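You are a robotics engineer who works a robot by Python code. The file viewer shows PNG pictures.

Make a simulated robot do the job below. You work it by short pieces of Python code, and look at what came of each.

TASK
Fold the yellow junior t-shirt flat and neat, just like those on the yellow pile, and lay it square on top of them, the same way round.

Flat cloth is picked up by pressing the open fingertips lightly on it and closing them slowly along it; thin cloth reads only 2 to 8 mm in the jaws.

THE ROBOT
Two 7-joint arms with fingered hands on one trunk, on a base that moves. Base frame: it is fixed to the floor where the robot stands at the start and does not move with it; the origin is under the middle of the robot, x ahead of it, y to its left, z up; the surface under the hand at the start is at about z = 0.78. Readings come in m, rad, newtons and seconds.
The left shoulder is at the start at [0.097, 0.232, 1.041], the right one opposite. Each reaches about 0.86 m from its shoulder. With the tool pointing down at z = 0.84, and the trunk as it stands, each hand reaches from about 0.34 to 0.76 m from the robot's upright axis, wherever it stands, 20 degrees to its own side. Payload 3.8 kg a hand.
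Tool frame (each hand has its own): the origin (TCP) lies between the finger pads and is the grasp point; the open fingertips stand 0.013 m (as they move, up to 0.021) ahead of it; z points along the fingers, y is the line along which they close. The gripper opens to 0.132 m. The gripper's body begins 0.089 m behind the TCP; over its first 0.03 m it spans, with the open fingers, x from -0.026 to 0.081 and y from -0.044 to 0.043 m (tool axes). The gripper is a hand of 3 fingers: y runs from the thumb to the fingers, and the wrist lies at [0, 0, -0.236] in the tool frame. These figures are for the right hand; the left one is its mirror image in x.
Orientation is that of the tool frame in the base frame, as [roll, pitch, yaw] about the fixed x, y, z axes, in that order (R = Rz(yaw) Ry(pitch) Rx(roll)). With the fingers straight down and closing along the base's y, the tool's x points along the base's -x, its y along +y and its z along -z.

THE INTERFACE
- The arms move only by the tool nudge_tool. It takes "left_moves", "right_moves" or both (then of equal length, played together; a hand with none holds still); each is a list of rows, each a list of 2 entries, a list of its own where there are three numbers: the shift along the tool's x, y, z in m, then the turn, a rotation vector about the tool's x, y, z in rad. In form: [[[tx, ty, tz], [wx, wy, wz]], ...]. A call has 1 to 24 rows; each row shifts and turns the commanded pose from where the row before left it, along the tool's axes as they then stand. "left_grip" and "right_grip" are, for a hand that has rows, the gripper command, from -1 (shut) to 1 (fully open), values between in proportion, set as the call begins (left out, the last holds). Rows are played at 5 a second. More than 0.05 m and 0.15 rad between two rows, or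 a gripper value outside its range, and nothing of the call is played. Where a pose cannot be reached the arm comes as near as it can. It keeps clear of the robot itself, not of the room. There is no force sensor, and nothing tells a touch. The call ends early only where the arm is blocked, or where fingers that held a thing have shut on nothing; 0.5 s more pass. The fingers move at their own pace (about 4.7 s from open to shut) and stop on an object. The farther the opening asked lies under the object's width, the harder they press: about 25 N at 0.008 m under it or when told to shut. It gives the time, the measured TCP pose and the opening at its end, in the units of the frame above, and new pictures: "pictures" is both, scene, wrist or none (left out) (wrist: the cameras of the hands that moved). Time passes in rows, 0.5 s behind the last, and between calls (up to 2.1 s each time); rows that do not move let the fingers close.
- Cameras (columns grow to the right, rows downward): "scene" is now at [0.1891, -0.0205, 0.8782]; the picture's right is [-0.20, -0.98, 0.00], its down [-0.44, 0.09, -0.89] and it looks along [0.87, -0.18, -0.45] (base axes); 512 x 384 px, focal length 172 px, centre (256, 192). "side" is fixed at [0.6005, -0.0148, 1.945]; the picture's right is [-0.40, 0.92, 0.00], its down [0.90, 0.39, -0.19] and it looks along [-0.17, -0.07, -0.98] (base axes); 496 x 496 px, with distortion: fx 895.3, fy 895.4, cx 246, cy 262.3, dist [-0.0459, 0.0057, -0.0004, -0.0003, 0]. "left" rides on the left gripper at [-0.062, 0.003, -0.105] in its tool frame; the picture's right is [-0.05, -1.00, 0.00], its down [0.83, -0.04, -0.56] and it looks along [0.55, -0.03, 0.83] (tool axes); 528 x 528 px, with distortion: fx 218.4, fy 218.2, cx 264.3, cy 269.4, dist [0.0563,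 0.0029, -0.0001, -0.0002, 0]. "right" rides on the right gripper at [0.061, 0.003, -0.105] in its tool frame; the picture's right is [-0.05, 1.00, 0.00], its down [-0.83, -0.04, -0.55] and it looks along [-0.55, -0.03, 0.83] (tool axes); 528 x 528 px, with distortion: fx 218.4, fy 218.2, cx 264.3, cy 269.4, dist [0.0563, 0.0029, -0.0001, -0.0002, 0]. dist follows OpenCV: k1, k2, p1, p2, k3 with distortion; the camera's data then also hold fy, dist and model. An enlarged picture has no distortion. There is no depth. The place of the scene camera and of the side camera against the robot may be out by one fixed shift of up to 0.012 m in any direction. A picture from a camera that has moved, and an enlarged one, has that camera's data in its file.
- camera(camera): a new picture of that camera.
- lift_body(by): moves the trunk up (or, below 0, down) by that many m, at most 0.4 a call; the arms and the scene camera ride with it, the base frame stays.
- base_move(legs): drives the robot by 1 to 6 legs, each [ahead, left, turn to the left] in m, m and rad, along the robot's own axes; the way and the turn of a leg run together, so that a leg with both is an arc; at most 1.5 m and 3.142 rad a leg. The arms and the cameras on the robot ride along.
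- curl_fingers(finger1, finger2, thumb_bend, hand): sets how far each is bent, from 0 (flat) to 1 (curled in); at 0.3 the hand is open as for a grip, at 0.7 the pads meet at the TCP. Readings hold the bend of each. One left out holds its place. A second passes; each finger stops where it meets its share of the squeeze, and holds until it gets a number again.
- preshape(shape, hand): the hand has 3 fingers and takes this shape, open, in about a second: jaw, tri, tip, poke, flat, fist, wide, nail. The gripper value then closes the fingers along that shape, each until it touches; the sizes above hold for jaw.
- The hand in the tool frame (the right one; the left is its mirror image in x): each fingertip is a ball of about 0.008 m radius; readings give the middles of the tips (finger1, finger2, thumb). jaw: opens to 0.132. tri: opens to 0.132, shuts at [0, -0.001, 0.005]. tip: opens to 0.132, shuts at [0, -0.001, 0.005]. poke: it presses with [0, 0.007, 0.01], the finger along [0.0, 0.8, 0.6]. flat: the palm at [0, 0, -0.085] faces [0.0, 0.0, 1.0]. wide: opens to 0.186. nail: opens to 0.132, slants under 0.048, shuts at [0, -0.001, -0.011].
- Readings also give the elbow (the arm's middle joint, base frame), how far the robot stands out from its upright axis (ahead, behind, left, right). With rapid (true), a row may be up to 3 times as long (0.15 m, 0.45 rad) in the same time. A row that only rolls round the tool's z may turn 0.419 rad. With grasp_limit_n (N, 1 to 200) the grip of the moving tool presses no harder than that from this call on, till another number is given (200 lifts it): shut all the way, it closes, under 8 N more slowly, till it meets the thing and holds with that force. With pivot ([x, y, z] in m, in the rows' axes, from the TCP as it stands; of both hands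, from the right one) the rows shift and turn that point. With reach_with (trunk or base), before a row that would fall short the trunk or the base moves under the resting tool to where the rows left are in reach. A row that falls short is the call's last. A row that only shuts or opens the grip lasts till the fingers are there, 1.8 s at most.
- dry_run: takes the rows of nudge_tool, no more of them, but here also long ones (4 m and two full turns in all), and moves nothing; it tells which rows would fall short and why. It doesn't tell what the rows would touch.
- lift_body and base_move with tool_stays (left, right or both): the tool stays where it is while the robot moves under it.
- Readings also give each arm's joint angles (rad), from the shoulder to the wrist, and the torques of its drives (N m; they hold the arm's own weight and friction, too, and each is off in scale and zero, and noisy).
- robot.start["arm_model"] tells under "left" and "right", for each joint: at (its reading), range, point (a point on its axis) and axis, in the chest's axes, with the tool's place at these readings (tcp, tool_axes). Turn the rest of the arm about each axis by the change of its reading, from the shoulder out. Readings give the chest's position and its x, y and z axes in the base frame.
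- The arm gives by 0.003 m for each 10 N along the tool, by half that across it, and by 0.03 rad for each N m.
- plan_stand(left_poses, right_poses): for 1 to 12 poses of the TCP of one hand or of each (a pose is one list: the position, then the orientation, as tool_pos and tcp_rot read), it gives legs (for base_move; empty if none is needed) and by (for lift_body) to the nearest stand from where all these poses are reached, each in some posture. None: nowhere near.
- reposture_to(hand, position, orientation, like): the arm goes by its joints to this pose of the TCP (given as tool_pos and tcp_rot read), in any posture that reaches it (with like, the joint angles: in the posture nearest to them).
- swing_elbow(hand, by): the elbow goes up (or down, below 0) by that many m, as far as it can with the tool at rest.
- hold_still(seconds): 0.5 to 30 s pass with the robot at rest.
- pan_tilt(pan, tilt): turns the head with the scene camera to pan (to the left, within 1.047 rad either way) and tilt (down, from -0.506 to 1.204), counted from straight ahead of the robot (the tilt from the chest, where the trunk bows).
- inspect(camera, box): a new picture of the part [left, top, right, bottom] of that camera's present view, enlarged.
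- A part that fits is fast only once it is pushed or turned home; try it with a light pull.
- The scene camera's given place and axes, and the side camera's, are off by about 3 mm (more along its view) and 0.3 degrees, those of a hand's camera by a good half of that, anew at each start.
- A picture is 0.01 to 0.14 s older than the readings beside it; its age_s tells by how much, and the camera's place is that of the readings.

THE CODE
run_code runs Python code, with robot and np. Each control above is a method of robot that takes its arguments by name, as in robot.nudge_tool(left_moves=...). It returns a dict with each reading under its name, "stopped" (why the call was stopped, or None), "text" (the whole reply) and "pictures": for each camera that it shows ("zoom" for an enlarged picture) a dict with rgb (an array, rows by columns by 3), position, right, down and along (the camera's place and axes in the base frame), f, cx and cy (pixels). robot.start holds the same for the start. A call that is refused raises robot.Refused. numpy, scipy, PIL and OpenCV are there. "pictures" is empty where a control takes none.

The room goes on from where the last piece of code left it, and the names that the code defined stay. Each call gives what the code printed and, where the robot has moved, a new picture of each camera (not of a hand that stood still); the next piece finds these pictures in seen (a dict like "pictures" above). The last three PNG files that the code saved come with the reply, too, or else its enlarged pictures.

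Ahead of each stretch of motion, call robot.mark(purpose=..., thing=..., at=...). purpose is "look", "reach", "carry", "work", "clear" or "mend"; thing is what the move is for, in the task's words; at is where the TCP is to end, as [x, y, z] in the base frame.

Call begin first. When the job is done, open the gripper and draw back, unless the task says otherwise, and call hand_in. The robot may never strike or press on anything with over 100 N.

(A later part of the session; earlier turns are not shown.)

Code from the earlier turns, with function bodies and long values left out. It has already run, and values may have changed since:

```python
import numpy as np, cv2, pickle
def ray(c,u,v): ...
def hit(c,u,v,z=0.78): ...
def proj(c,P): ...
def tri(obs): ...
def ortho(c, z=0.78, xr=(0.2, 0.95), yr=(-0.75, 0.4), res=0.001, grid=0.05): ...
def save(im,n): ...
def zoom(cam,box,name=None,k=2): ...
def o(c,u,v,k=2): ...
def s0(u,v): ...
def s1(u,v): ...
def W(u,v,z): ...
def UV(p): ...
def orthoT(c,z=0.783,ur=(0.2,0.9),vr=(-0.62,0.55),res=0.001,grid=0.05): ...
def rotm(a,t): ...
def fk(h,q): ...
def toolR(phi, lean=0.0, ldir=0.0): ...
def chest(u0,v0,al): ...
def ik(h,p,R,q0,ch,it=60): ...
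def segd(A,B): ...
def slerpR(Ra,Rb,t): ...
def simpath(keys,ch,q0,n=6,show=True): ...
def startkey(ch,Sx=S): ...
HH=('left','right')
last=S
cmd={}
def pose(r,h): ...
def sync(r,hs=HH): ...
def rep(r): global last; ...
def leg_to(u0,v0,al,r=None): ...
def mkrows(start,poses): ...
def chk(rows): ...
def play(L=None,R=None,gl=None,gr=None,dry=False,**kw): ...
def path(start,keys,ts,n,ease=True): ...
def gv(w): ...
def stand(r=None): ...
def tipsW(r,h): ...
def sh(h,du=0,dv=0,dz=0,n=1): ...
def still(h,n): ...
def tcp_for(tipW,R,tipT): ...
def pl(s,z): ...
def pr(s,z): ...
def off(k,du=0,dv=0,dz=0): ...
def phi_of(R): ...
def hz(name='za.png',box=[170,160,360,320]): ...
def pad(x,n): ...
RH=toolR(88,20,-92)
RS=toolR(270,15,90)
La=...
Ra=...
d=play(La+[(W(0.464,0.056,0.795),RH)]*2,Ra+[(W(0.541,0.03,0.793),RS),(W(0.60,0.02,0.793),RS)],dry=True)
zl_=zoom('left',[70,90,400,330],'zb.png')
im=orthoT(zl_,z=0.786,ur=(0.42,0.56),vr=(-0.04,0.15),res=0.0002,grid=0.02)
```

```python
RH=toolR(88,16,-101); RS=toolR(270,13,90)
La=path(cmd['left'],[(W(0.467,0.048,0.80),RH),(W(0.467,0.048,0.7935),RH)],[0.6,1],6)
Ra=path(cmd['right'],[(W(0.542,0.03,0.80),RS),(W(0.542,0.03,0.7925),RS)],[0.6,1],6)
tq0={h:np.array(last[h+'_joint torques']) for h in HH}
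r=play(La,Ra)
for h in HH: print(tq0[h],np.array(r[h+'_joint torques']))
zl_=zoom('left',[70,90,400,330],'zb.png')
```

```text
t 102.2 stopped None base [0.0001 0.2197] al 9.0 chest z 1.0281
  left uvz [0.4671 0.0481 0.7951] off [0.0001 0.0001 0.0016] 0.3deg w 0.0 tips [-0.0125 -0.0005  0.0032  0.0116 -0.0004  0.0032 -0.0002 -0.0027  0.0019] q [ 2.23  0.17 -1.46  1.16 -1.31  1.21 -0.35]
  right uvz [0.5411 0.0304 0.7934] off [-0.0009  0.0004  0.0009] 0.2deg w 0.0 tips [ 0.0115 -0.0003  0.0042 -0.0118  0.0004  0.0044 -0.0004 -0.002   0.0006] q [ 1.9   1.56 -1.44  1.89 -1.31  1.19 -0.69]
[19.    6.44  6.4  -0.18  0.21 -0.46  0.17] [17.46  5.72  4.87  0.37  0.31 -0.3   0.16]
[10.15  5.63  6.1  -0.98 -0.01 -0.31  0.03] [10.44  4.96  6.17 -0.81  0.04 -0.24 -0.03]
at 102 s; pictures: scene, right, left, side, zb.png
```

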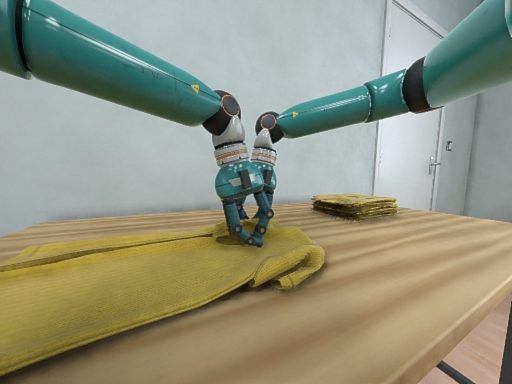

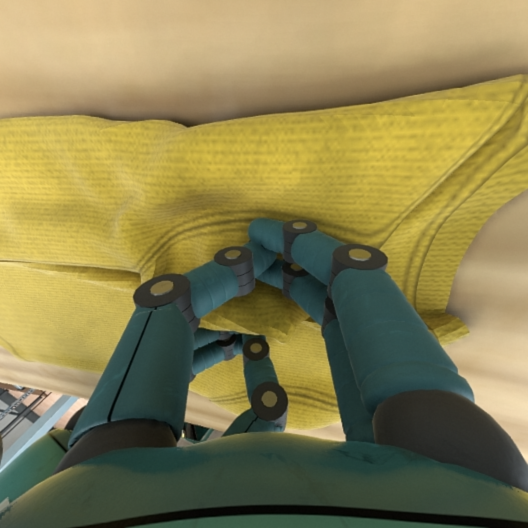

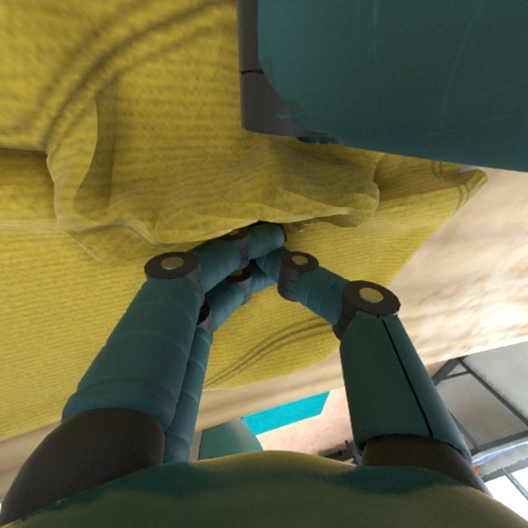

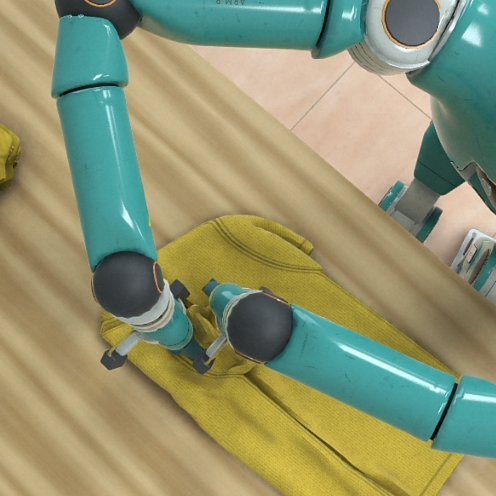

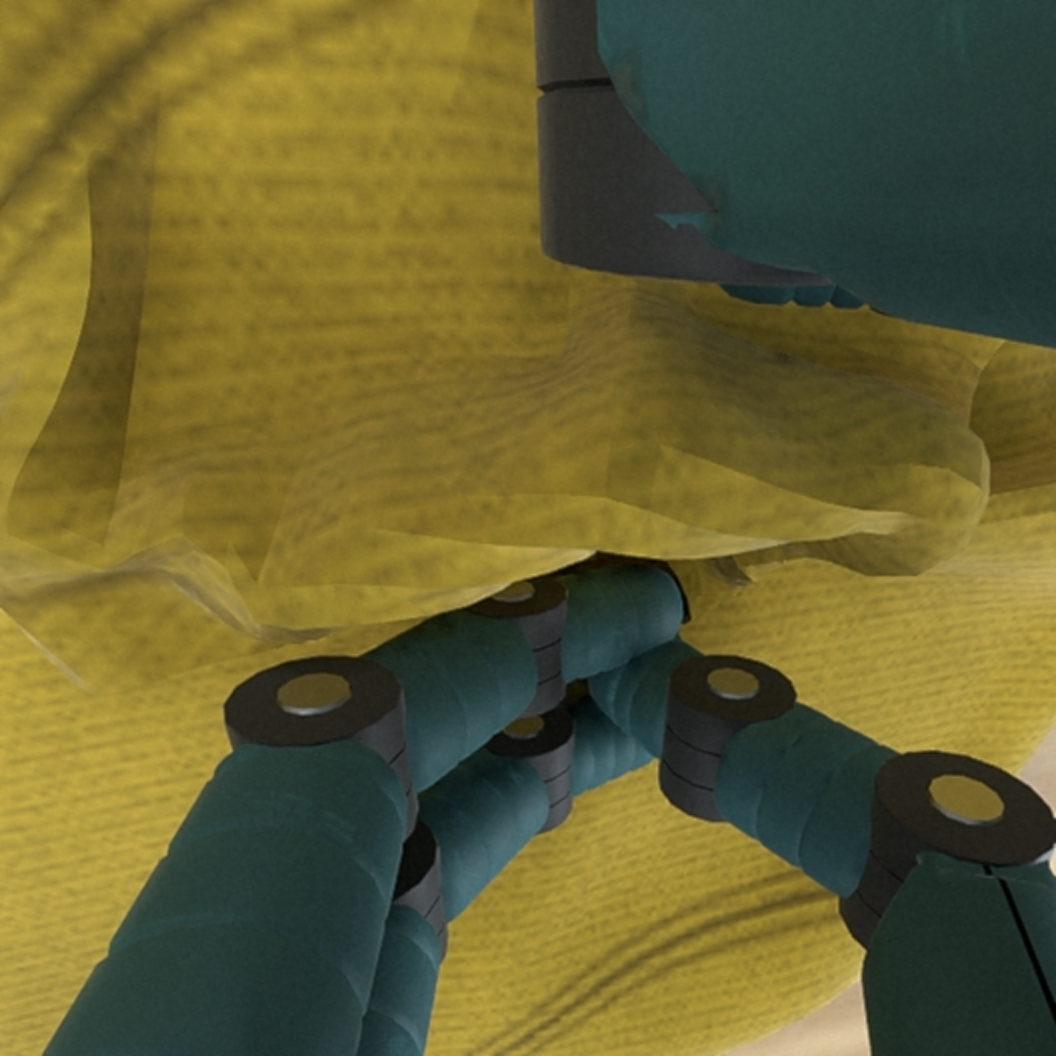

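```python
La=pad(sh('left',dz=-0.002),8); Ra=sh('right',dz=-0.0005)
p,R=Ra[-1]; Ra+=[(p+W(0.03,-0.003,0)*t,R) for t in np.linspace(1/7,1,7)]
r=play(La,Ra)
for h in HH: print(np.array(r[h+'_joint torques']))
zl_=zoom('left',[30,0,430,330],'zb.png')
```

```text
t 104.3 stopped None base [0.0001 0.2197] al 9.0 chest z 1.0281
  left uvz [0.4672 0.0477 0.7943] off [ 0.0002 -0.0003  0.0028] 0.3deg w 0.0 tips [-0.0116 -0.001   0.0017  0.0121 -0.0015  0.0039 -0.0002 -0.0023  0.0027] q [ 2.23  0.17 -1.46  1.16 -1.31  1.2  -0.35]
  right uvz [0.5714 0.028  0.7932] off [-0.0006  0.001   0.0012] 0.2deg w 0.0 tips [ 0.0128 -0.0003  0.0026 -0.012  -0.0012  0.0035 -0.0004 -0.002   0.0006] q [ 1.9   1.5  -1.43  1.76 -1.28  1.22 -0.76]
[16.12  5.21  3.63  0.09  0.11 -0.05  0.11]
[11.64  5.51  6.34 -1.13  0.04 -0.13 -0.02]
at 105 s; pictures: scene, right, side, zb.png
```

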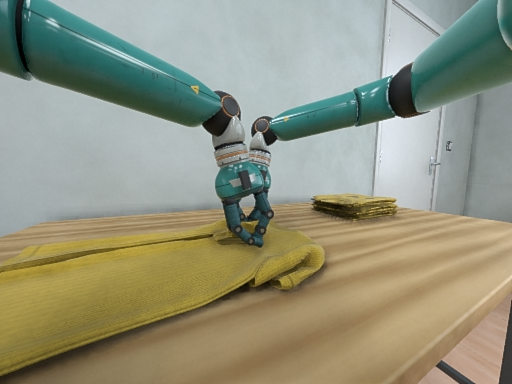

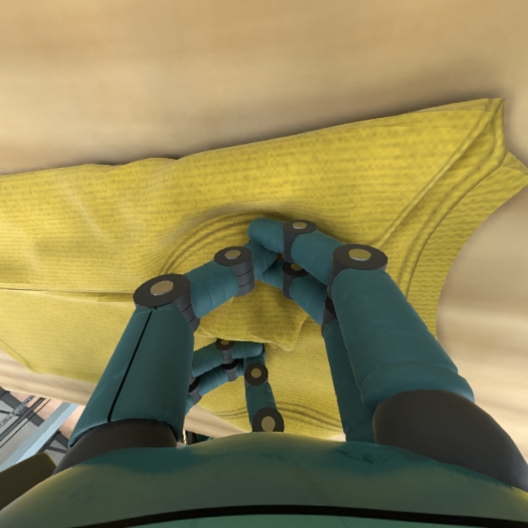

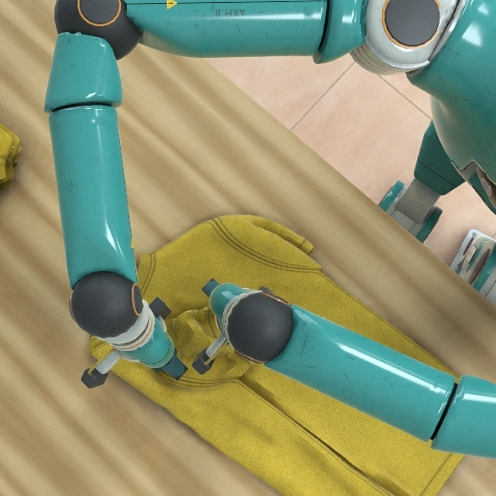

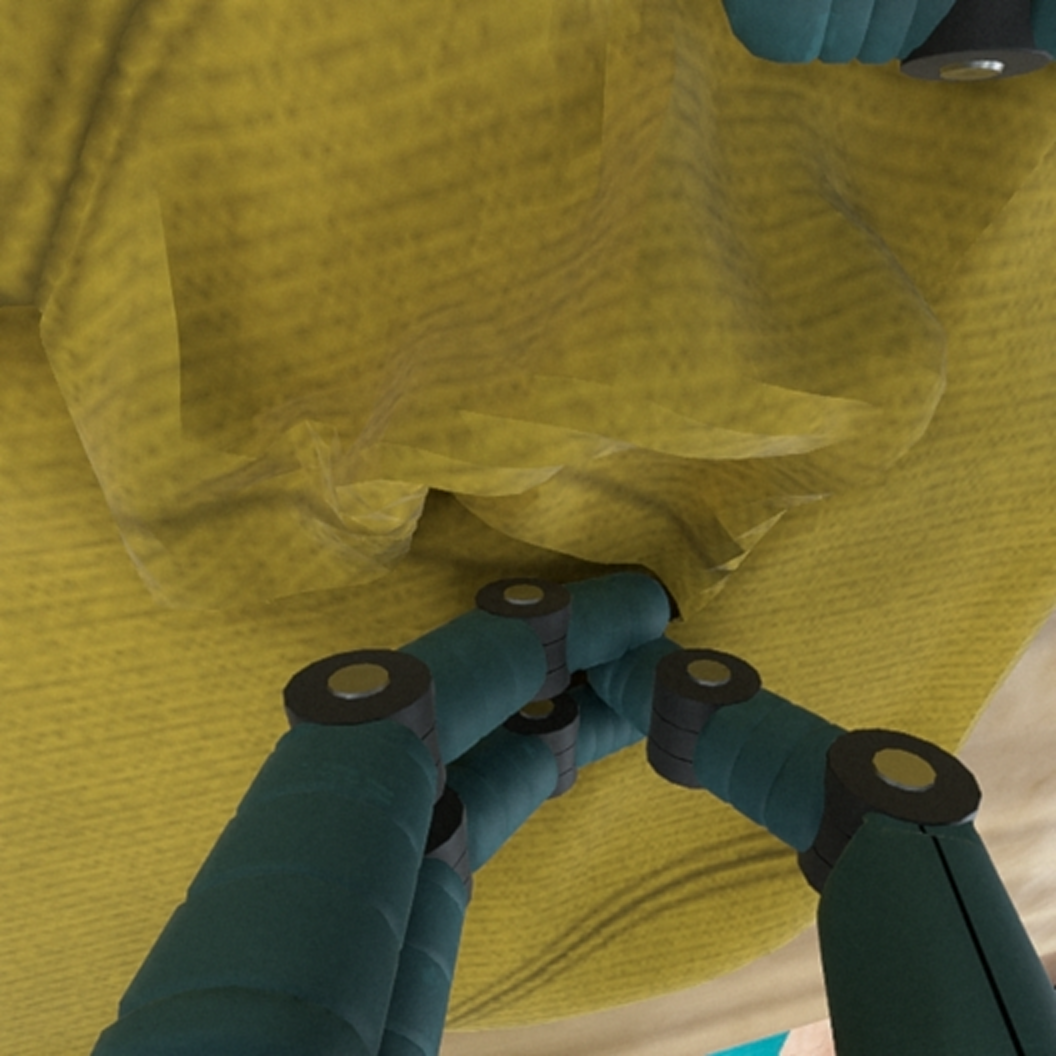

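```python
p,R=cmd['right']; Ra=[(p+W(0.028,-0.002,0)*t,R) for t in np.linspace(1/7,1,7)]
r=play(None,Ra)
zl_=zoom('left',[30,0,430,330],'zb.png')
save(orthoT(zoom('side',[0,0,496,496]),z=0.787,vr=(-0.15,0.45),ur=(0.28,0.75),res=0.0005),'za.png')
```

```text
t 106.3 stopped None base [0.0001 0.2197] al 9.0 chest z 1.0281
  left uvz [0.4673 0.0476 0.7943] off [ 0.0003 -0.0004  0.0028] 0.3deg w 0.0 tips [-0.0116 -0.001   0.0017  0.0121 -0.0015  0.0039 -0.0002 -0.0023  0.0027] q [ 2.23  0.17 -1.46  1.16 -1.31  1.2  -0.35]
  right uvz [0.5994 0.0257 0.7924] off [-0.0006  0.0007  0.0004] 0.2deg w 0.0 tips [ 0.0128 -0.0003  0.0026 -0.012  -0.0012  0.0035 -0.0004 -0.002   0.0006] q [ 1.9   1.44 -1.42  1.62 -1.27  1.25 -0.84]
at 106 s; pictures: scene, right, side, zb.png, za.png
```

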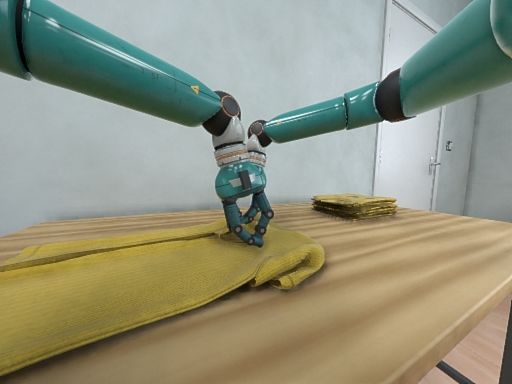

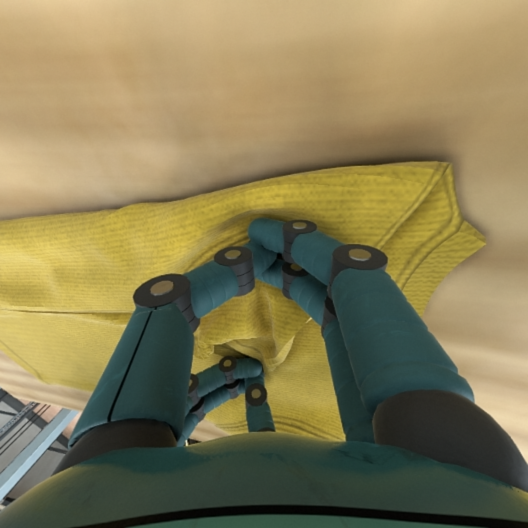

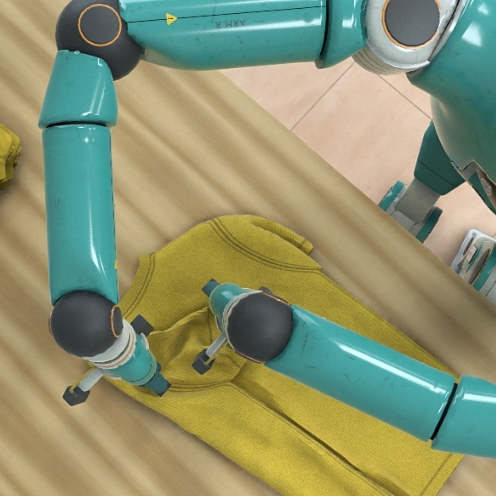

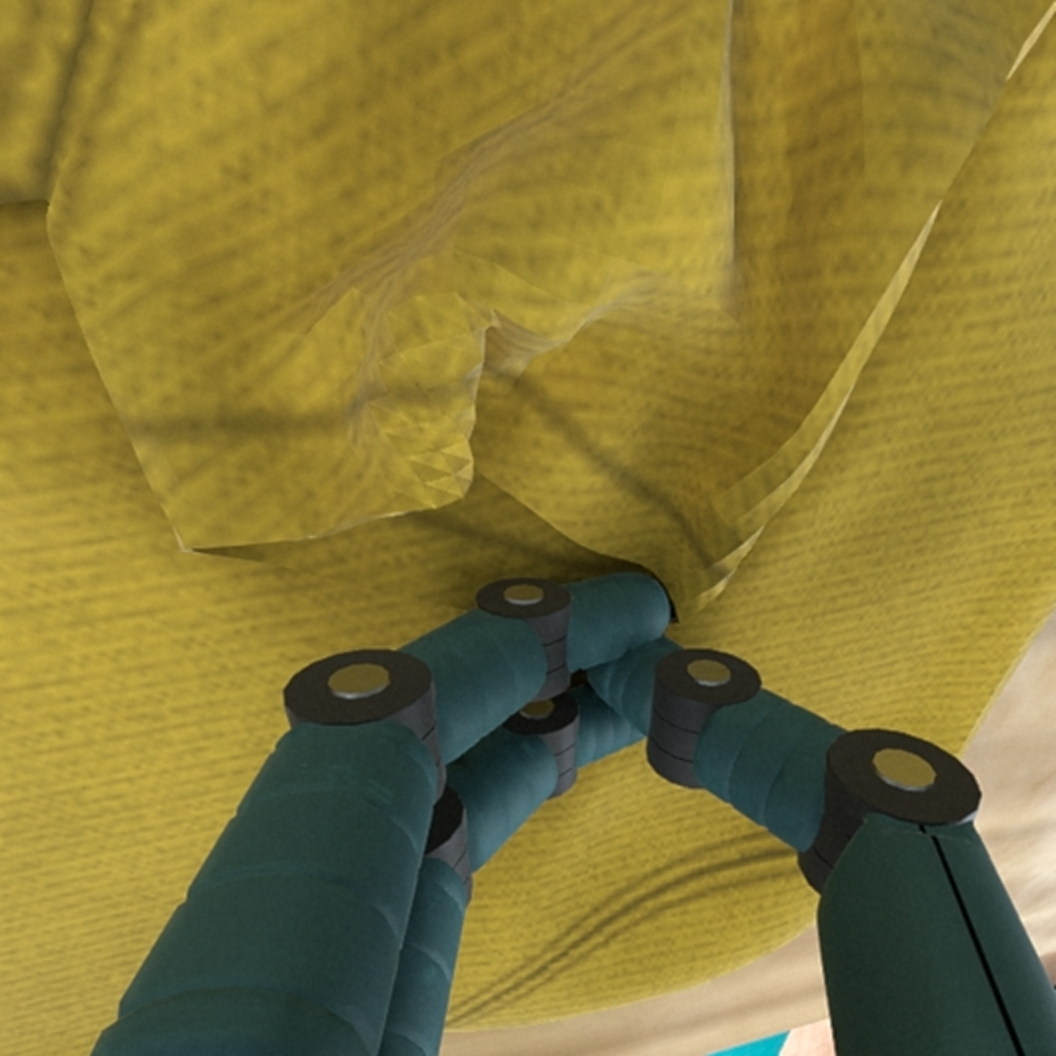

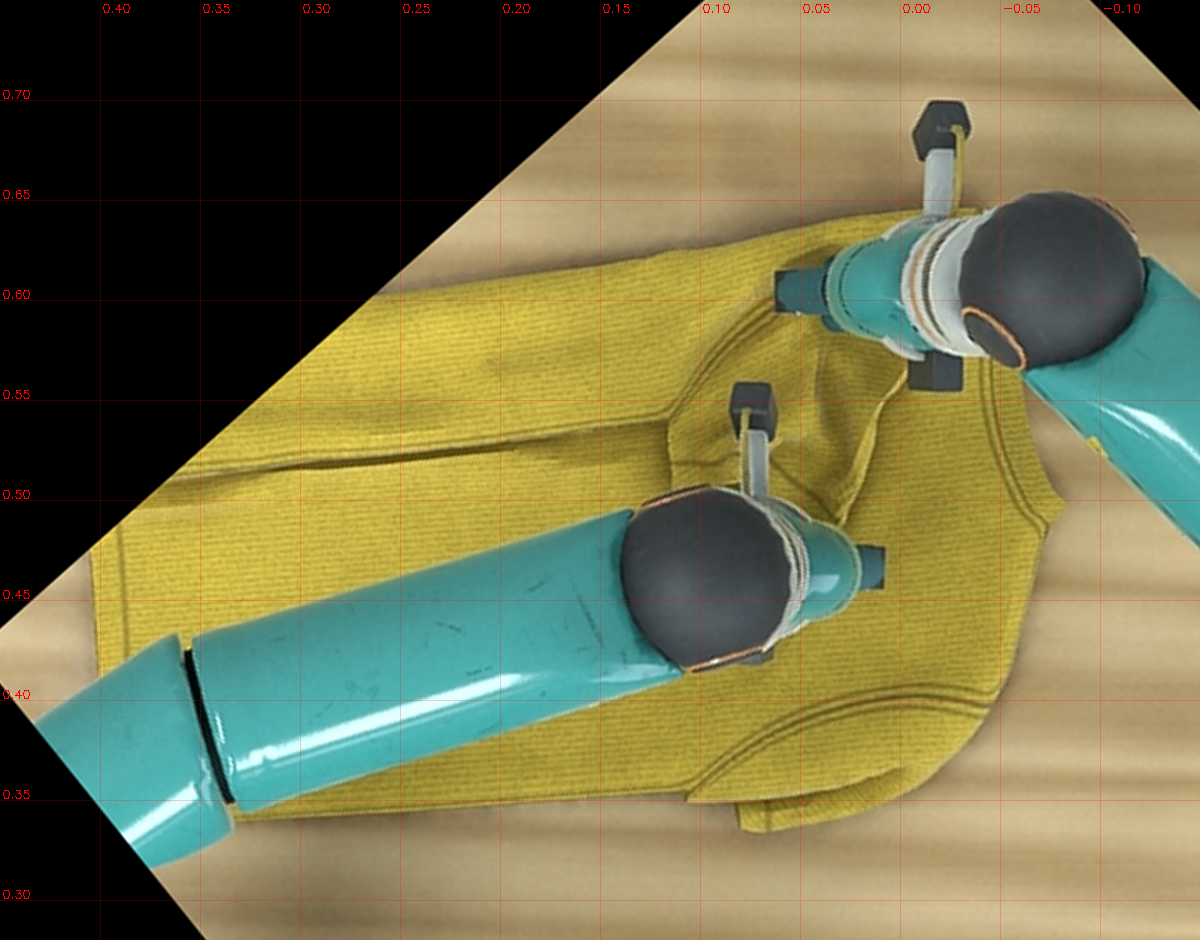

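```python
robot.mark(purpose='mend',thing='far flap of the yellow t-shirt',at=[float(x) for x in W(0.578,0.30,0.795)])
RH=toolR(88,14,-92)
La=path(cmd['left'],[(W(0.465,0.055,0.822),cmd['left'][1]),(W(0.46,0.19,0.835),RH),(W(0.458,0.322,0.818),RH),(W(0.458,0.325,0.792),RH)],[0.17,0.48,0.8,1],22)
Ra=path(cmd['right'],[(W(0.598,0.03,0.822),RS),(W(0.57,0.165,0.835),RS),(W(0.551,0.298,0.818),RS),(W(0.55,0.30,0.7925),RS)],[0.17,0.48,0.8,1],22)
d=play(La,Ra,dry=True)
if 'every row' in d['text']:
    r=play(La,Ra)
    for h in HH: print(np.array(r[h+'_joint torques']))
    za=zoom('scene',[0,190,330,300],'za.png')
```

```text
[(np.float64(0.031085847700120926), np.float64(0.009984076474822539)), (np.float64(0.03196566824607622), np.float64(0.0))]
every row is in reach
left fingertips at the last pose, as now bent (base frame): [[0.548, 0.158, 0.79], [0.525, 0.165, 0.788], [0.536, 0.161, 0.79]]
right fingertips at the last pose, as now bent (base frame): [[0.628, 0.109, 0.79], [0.606, 0.118, 0.789], [0.617, 0.115, 0.793]]
t 111.3 stopped None base [0.0001 0.2197] al 9.0 chest z 1.0267
  left uvz [0.4589 0.3242 0.7946] off [ 0.0009 -0.0008  0.0026] 0.2deg w 0.0 tips [-0.0121  0.0006  0.0026  0.0121 -0.0015  0.0039 -0.0002 -0.0027  0.002 ] q [ 2.09  0.98 -1.48  1.89 -1.38  1.18 -0.44]
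  right uvz [0.5493 0.3    0.7932] off [-0.0007  0.      0.0007] 0.3deg w 0.0 tips [ 0.0116 -0.0016  0.003  -0.0116 -0.0013  0.0031 -0.0004 -0.002   0.0006] q [ 2.09  0.83 -1.47  1.56 -1.41  1.22 -0.25]
[14.58  4.57  4.62 -0.04  0.21 -0.18  0.1 ]
[16.96  5.02  6.44 -0.65  0.   -0.22 -0.04]
at 111 s; pictures: scene, right, left, side, za.png
```

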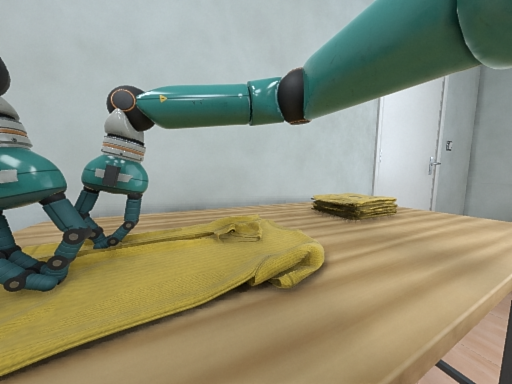

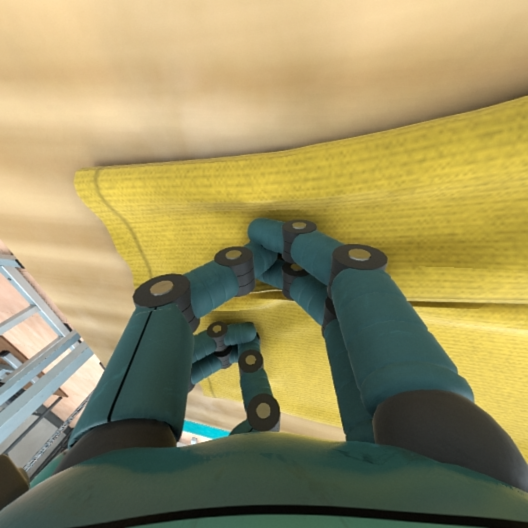

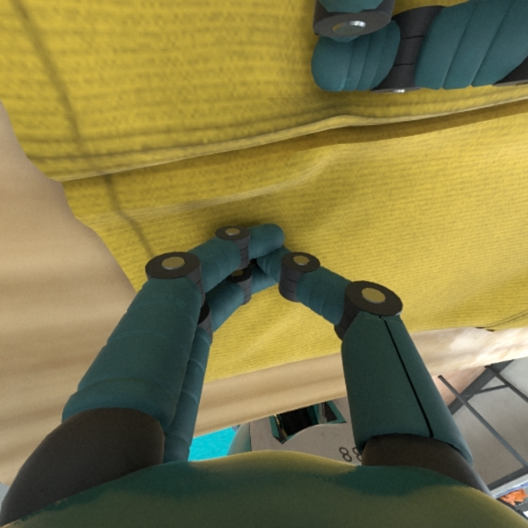

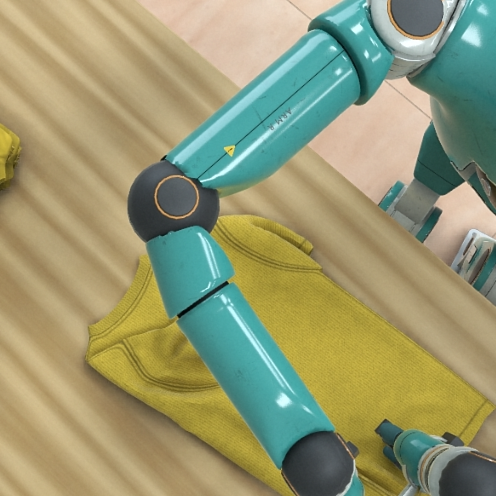

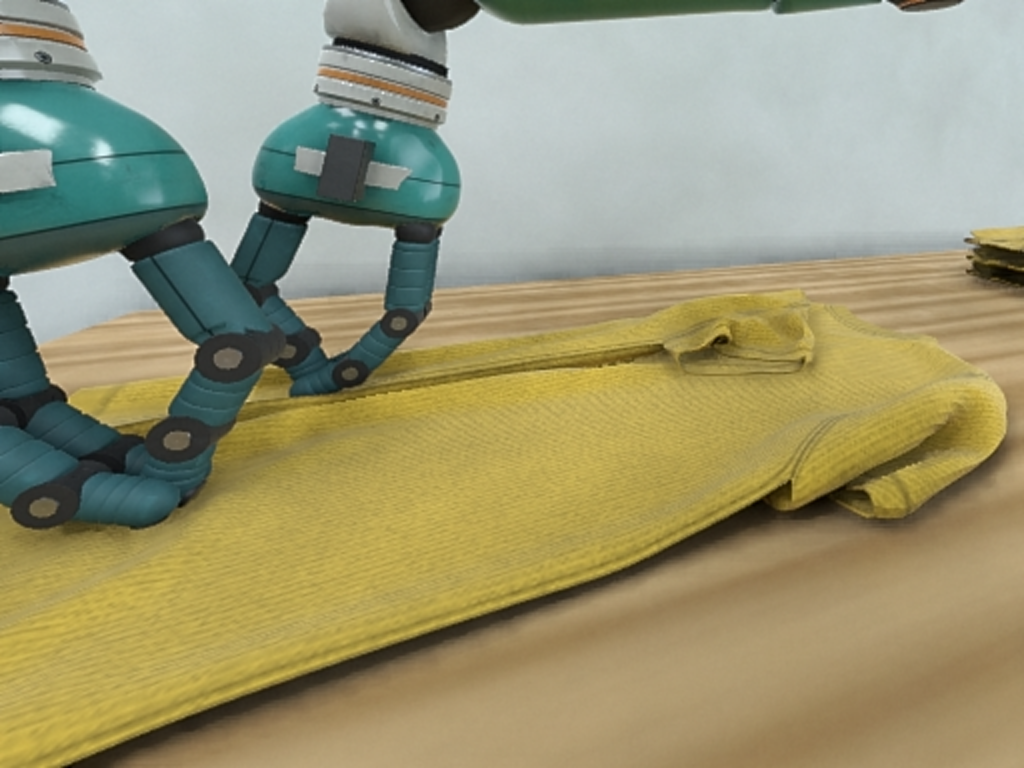

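```python
La=pad(sh('left',dz=-0.001),8); Ra=sh('right',dz=-0.0005)
p,R=Ra[-1]; Ra+=[(p+W(0.027,0.002,0)*t,R) for t in np.linspace(1/7,1,7)]
r=play(La,Ra)
save(orthoT(zoom('side',[0,0,496,496]),z=0.787,vr=(-0.15,0.45),ur=(0.28,0.75),res=0.0005),'za.png')
save(np.concatenate([orthoT(robot.camera(camera=h)['pictures'][h],z=0.787,ur=(0.42,0.68),vr=(0.15,0.45),res=0.0004,grid=0.02) for h in HH],1),'zb.png')
```

```text
t 113.4 stopped None base [0.0001 0.2197] al 9.0 chest z 1.0267
  left uvz [0.459  0.3242 0.7945] off [ 0.001  -0.0008  0.0035] 0.2deg w 0.0 tips [-0.0117 -0.0011  0.0029  0.012  -0.0015  0.0027 -0.0002 -0.0027  0.002 ] q [ 2.09  0.98 -1.48  1.89 -1.38  1.18 -0.44]
  right uvz [0.5762 0.3022 0.7923] off [-0.0008  0.0002  0.0003] 0.3deg w 0.0 tips [ 0.0115  0.0003  0.0031 -0.0115 -0.0011  0.0033 -0.0005 -0.0012  0.0015] q [ 2.09  0.79 -1.46  1.42 -1.39  1.24 -0.35]
at 114 s; pictures: scene, right, side, za.png, zb.png
```

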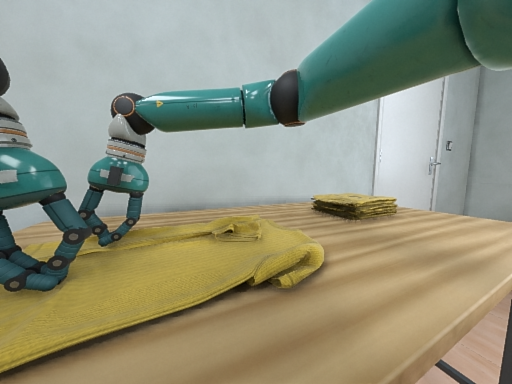

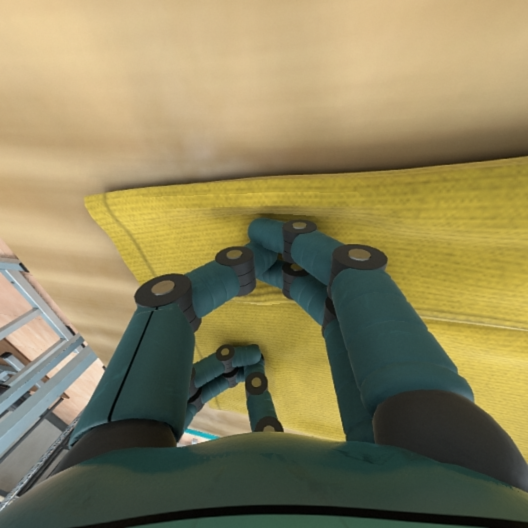

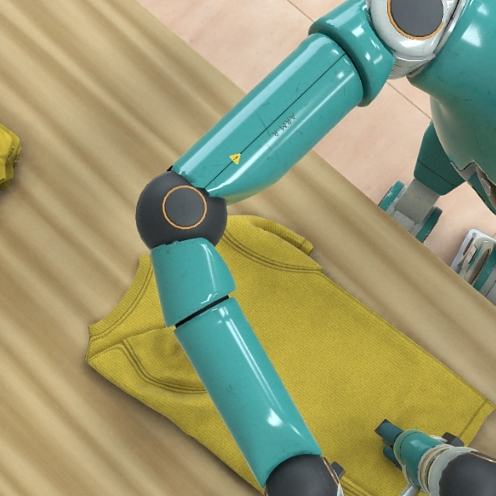

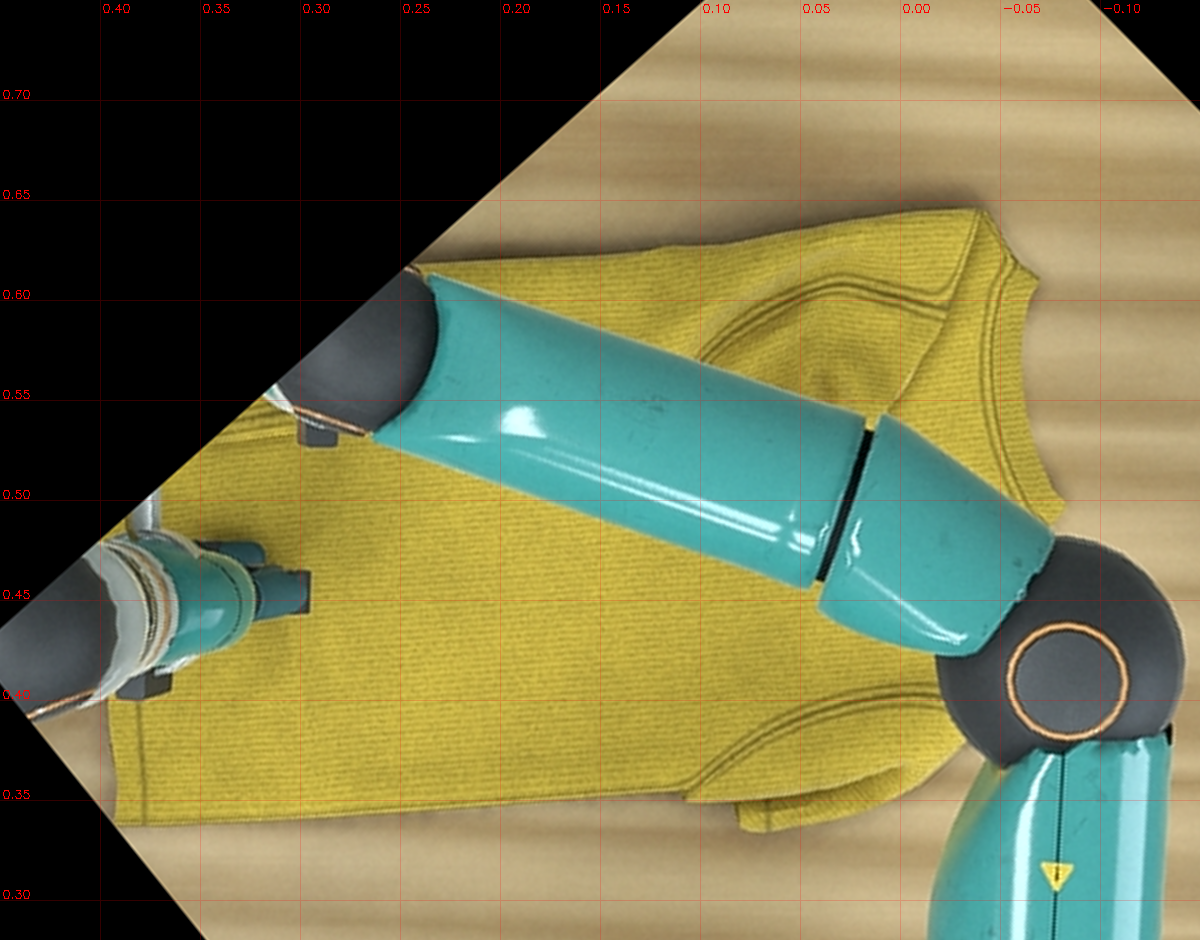

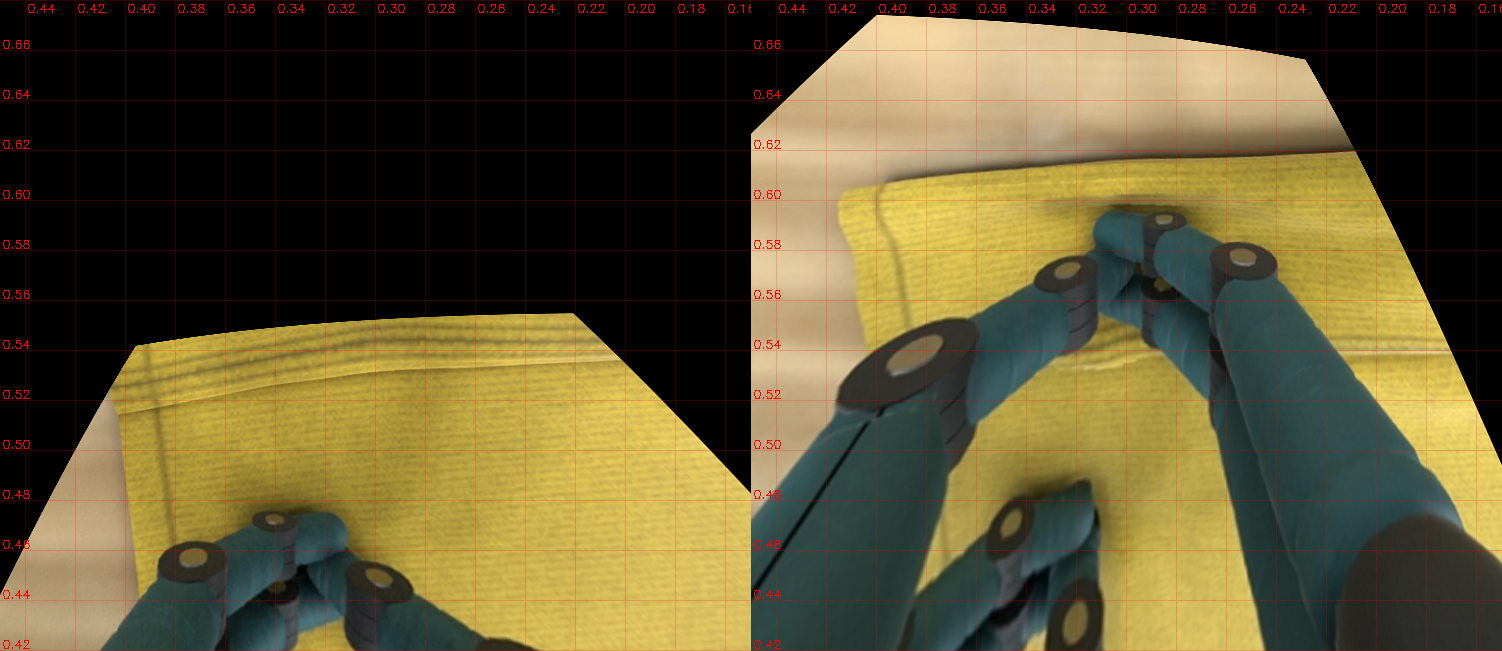

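```python
qn={h:np.array(last[h+'_joint angles']) for h in HH}
for (u0,v0,al) in ((-0.07,0.22,5),(-0.07,0.27,0),(-0.05,0.27,-4),(-0.10,0.24,9)):
    ch=chest(u0,v0,al); print('---',u0,v0,al)
    keys=[[(W(0.42,0.36,0.86),toolR(40)),(W(0.45,0.2,0.86),toolR(275))],
      [(W(0.352,0.378,0.796),toolR(-41)),(W(0.33,0.07,0.794),toolR(285))],
      [(W(0.352,0.378,0.796),toolR(-41)),(W(0.265,0.0,0.794),toolR(330))],
      [(W(0.352,0.378,0.796),toolR(-41)),(W(0.27,0.008,0.794),toolR(378))],
      [(W(0.415,0.385,0.86),toolR(4)),(W(0.44,0.02,0.95),toolR(364))],
      [(W(0.475,0.39,0.806),toolR(49,20,220)),(W(0.595,0.035,0.812),toolR(350,15,170))],
      [(W(0.47,0.12,0.80),toolR(88,15,-92)),(W(0.62,0.04,0.805),toolR(350,10,100))]]
    out,q=simpath(keys,ch,qn,show=False); print([('%.3f'%a,'%.2f'%b) for a,b in out])
    q=dict(qn)
    for k in keys[1:6]:
        q['right'],e,L=ik('right',*k[1],q['right'],ch,it=100); print('   R',np.round(q['right'],2),'%.3f'%e,np.round(UV(L[1]),2))
```

```text
--- -0.07 0.22 5
[('0.000', '0.16'), ('0.000', '0.19'), ('0.055', '0.32'), ('0.053', '0.38'), ('0.000', '0.37'), ('0.000', '0.37'), ('0.000', '0.17')]
   R [ 2.08  1.39 -1.52  2.36 -1.51  1.34 -0.33] 0.000 [ 0.28 -0.22  1.1 ]
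   R [ 1.97  1.73 -1.48  2.49 -1.54  1.32 -1.19] 0.056 [ 0.19 -0.28  1.1 ]
   R [ 1.92  1.68 -1.4   2.49 -1.53  1.34 -2.  ] 0.047 [ 0.21 -0.28  1.1 ]
   R [ 2.26  1.43 -1.34  1.85 -1.23  1.71 -2.17] 0.000 [ 0.27 -0.22  1.14]
   R [ 2.07  0.79 -1.53  0.61 -1.23  1.74 -2.6 ] 0.000 [ 0.37 -0.05  1.05]
--- -0.07 0.27 0
[('0.000', '0.16'), ('0.000', '0.19'), ('0.020', '0.32'), ('0.019', '0.38'), ('0.000', '0.37'), ('0.005', '0.37'), ('0.001', '0.17')]
   R [ 2.06  1.42 -1.52  2.31 -1.5   1.35 -0.5 ] 0.000 [ 0.23 -0.21  1.09]
   R [ 1.97  1.77 -1.49  2.49 -1.52  1.31 -1.41] 0.021 [ 0.14 -0.26  1.11]
   R [ 1.94  1.73 -1.45  2.49 -1.52  1.33 -2.22] 0.015 [ 0.15 -0.26  1.1 ]
   R [ 2.27  1.4  -1.38  1.77 -1.24  1.71 -2.32] 0.000 [ 0.23 -0.19  1.14]
   R [ 2.09  0.61 -1.53  0.29 -1.28  1.79 -2.83] 0.005 [0.35 0.02 1.04]
--- -0.05 0.27 -4
[('0.000', '0.16'), ('0.000', '0.19'), ('0.027', '0.32'), ('0.026', '0.38'), ('0.000', '0.37'), ('0.002', '0.37'), ('0.000', '0.17')]
   R [ 2.08  1.34 -1.52  2.32 -1.51  1.35 -0.47] 0.000 [ 0.24 -0.21  1.09]
   R [ 1.99  1.69 -1.49  2.49 -1.53  1.32 -1.38] 0.027 [ 0.14 -0.26  1.1 ]
   R [ 1.96  1.64 -1.45  2.49 -1.53  1.34 -2.18] 0.021 [ 0.16 -0.26  1.1 ]
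   R [ 2.29  1.33 -1.38  1.78 -1.23  1.69 -2.3 ] 0.000 [ 0.24 -0.19  1.14]
   R [ 2.11  0.49 -1.56  0.19 -1.26  1.81 -2.87] 0.002 [0.35 0.03 1.04]
--- -0.1 0.24 9
[('0.000', '0.16'), ('0.000', '0.19'), ('0.031', '0.32'), ('0.030', '0.38'), ('0.000', '0.37'), ('0.000', '0.37'), ('0.000', '0.17')]
   R [ 2.03  1.54 -1.52  2.32 -1.5   1.34 -0.45] 0.000 [ 0.25 -0.21  1.1 ]
   R [ 1.94  1.89 -1.5   2.49 -1.52  1.29 -1.35] 0.032 [ 0.15 -0.27  1.11]
   R [ 1.9   1.85 -1.44  2.49 -1.52  1.3  -2.16] 0.025 [ 0.16 -0.26  1.11]
   R [ 2.22  1.53 -1.34  1.79 -1.25  1.73 -2.27] 0.000 [ 0.24 -0.2   1.13]
   R [ 2.05  0.7  -1.53  0.19 -1.28  1.81 -2.86] 0.000 [0.36 0.02 1.04]
at 114 s; pictures: none, as the robot has not moved
```

```python
r=play(None,sh('right',du=0.006,n=2))
robot.mark(purpose='reach',thing='near sleeve and near hem corner of the yellow t-shirt',at=[float(x) for x in W(0.335,0.07,0.80)])
La=path(cmd['left'],[(W(0.458,0.328,0.82),toolR(86,12,-92)),(W(0.47,0.355,0.862),toolR(20,4,-92)),(W(0.476,0.372,0.865),toolR(-34))],[0.12,0.6,1],20,ease=False)
Ra=path(cmd['right'],[(W(0.581,0.298,0.82),RS),(W(0.53,0.17,0.862),toolR(280,8,90)),(W(0.465,0.075,0.865),toolR(288,4,90))],[0.15,0.6,1],20)
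d=play(La,Ra,dry=True)
if 'every row' in d['text']:
    r=play(La[:3],Ra[:3]); r=play(La[3:],Ra[3:],gl=gv(0.034))
    PA=dict(left=robot.camera(camera='left')['pictures']['left'],right=robot.camera(camera='right')['pictures']['right'])
    lg=leg_to(-0.13,0.25,3); print(lg)
    r=robot.base_move(legs=[lg]); sync(r); rep(r)
    save(orthoT(zoom('side',[0,0,496,496]),z=0.787,vr=(-0.15,0.45),ur=(0.25,0.72),res=0.0005),'za.png')
```

```text
t 115.0 stopped None base [0.0001 0.2197] al 9.0 chest z 1.0267
  left uvz [0.459  0.3242 0.7945] off [ 0.001  -0.0008  0.0035] 0.2deg w 0.0 tips [-0.0117 -0.0011  0.0029  0.012  -0.0015  0.0027 -0.0002 -0.0027  0.002 ] q [ 2.09  0.98 -1.48  1.89 -1.38  1.18 -0.44]
  right uvz [0.5826 0.3027 0.7925] off [-0.0004  0.0007  0.0005] 0.3deg w 0.0 tips [ 0.0115  0.0003  0.0031 -0.0115 -0.0011  0.0033 -0.0005 -0.0012  0.0015] q [ 2.08  0.78 -1.45  1.39 -1.38  1.25 -0.37]
[(np.float64(0.013863409823378454), np.float64(0.12077060926662869)), (np.float64(0.025339398684458246), np.float64(0.02779239161189936))]
every row is in reach
left fingertips at the last pose, as now bent (base frame): [[0.559, 0.196, 0.862], [0.577, 0.211, 0.862], [0.567, 0.205, 0.863]]
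right fingertips at the last pose, as now bent (base frame): [[0.478, -0.074, 0.863], [0.454, -0.073, 0.861], [0.466, -0.073, 0.865]]
t 116.3 stopped None base [0.0001 0.2197] al 9.0 chest z 1.0269
  left uvz [0.4587 0.3277 0.8239] off [ 0.0006 -0.0013 -0.0003] 0.3deg w 0.0 tips [-0.0114  0.      0.003   0.0132 -0.0003  0.0042 -0.0002 -0.0027  0.002 ] q [ 2.16  0.98 -1.48  1.88 -1.32  1.25 -0.54]
  right uvz [0.5822 0.3005 0.8128] off [0.0002 0.0006 0.0003] 0.3deg w 0.0 tips [ 0.0118 -0.0004  0.0038 -0.0124  0.0003  0.0044 -0.0001 -0.0017  0.    ] q [ 2.11  0.8  -1.44  1.4  -1.36  1.28 -0.36]
t 120.3 stopped None base [0.0001 0.2197] al 9.0 chest z 1.0272
  left uvz [0.4768 0.3717 0.8646] off [ 0.0008 -0.0003 -0.0004] 0.3deg w 0.0356 tips [-0.0116  0.0255  0.0043  0.0123  0.026   0.0048  0.0006 -0.0264  0.0035] q [ 2.17  0.96 -1.35  1.79 -1.38  1.58 -2.58]
  right uvz [0.465  0.0756 0.8655] off [-0.      0.0006  0.0005] 0.4deg w 0.0 tips [ 0.0123  0.0038  0.0048 -0.0117  0.0035  0.0039  0.0005 -0.0049  0.002 ] q [ 2.12  1.51 -1.38  2.16 -1.3   1.44 -0.6 ]
[-0.12632468089787088, 0.04376129965201016, -0.1040353755551324]
t 122.1 stopped None base [-0.1357  0.2479] al 3.1 chest z 1.0273
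  left uvz [0.3575 0.3481 0.8643] off [0. 0. 0.] 0.0deg w 0.0356 tips [-0.0116  0.0255  0.0043  0.0123  0.026   0.0048  0.0006 -0.0264  0.0035] q [ 2.17  0.96 -1.35  1.78 -1.38  1.57 -2.58]
  right uvz [0.3146 0.0553 0.8655] off [0. 0. 0.] 0.0deg w 0.0 tips [ 0.0123  0.0038  0.0048 -0.012   0.0029  0.0051  0.0005 -0.0049  0.002 ] q [ 2.12  1.51 -1.38  2.16 -1.3   1.44 -0.6 ]
at 122 s; pictures: scene, right, left, side, za.png
```

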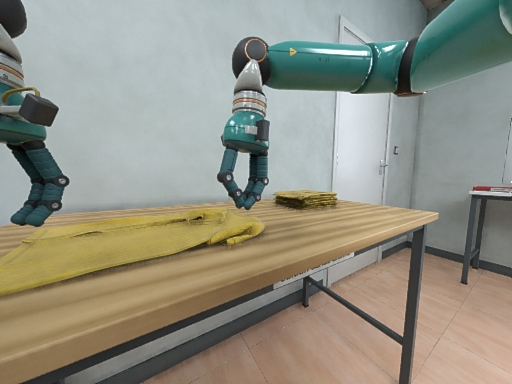

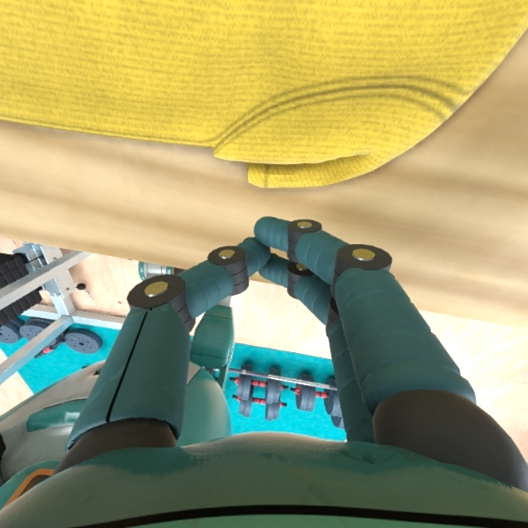

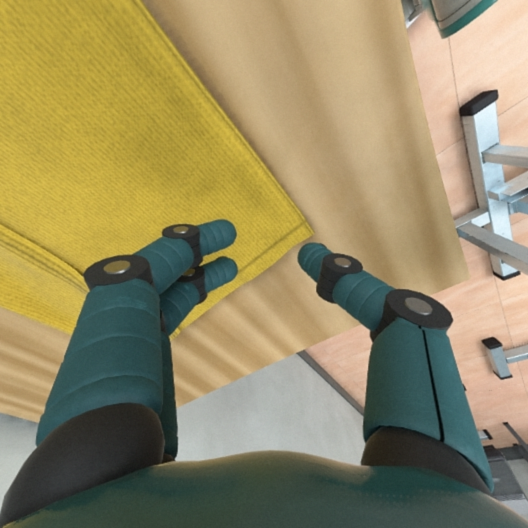

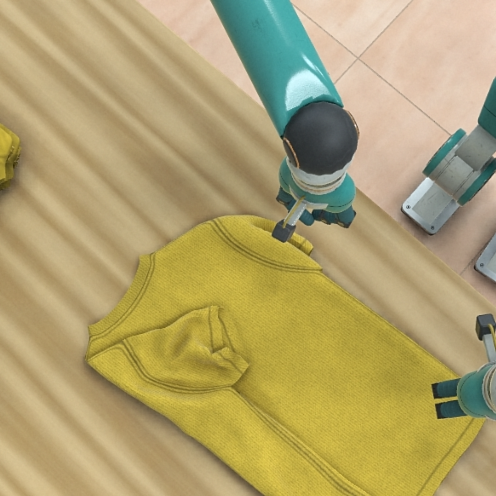

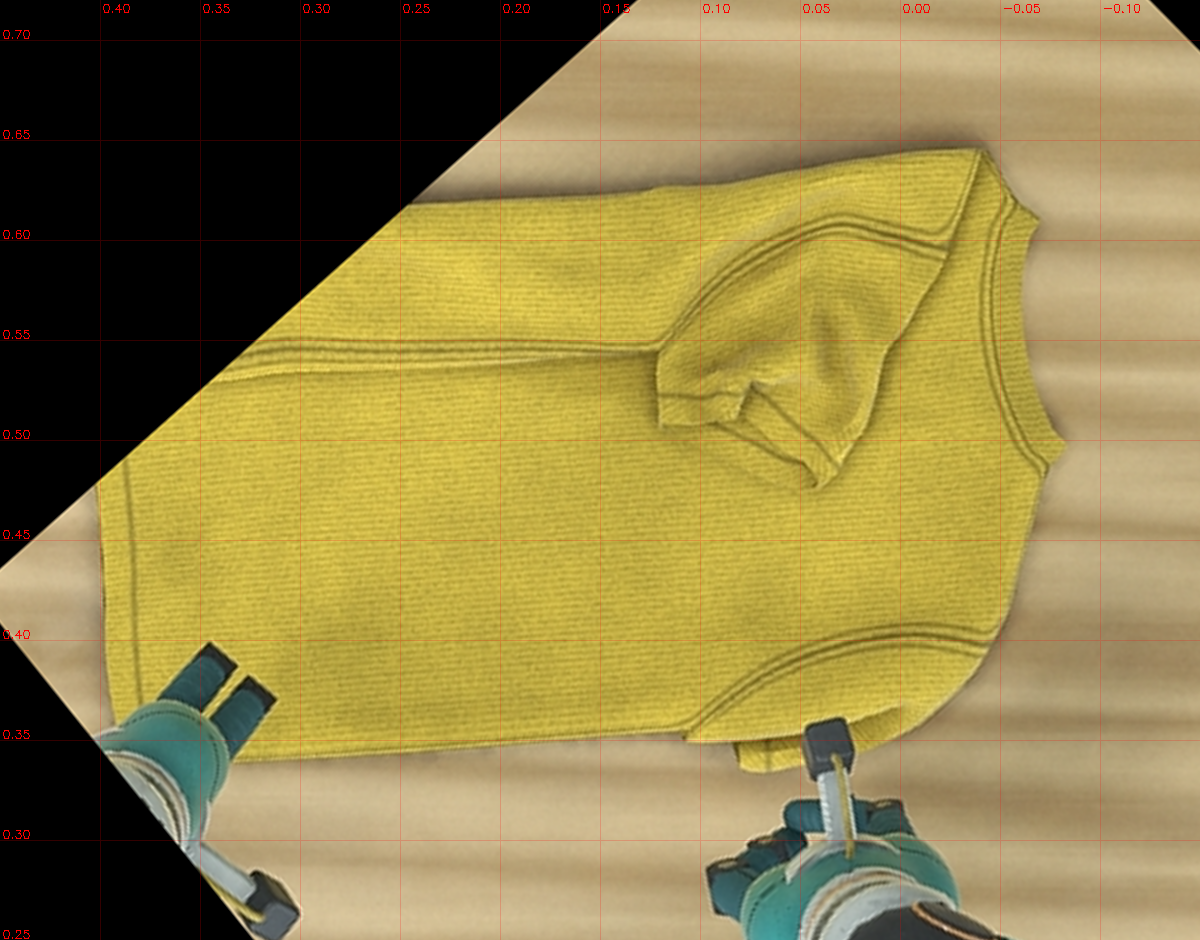

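```python
P14=dict(seen)
zr_=zoom('right',[190,90,410,230]); zl_=zoom('left',[220,150,360,290])
save(np.concatenate([orthoT(zl_,z=0.783,ur=(0.30,0.42),vr=(0.30,0.42),res=0.0002,grid=0.02),orthoT(zr_,z=0.787,ur=(0.30,0.42),vr=(-0.05,0.13),res=0.0002,grid=0.02)],1),'za.png')
zb=zoom('scene',[195,205,275,255],'zb.png')
```

```text
at 122 s; pictures: za.png, zb.png
```

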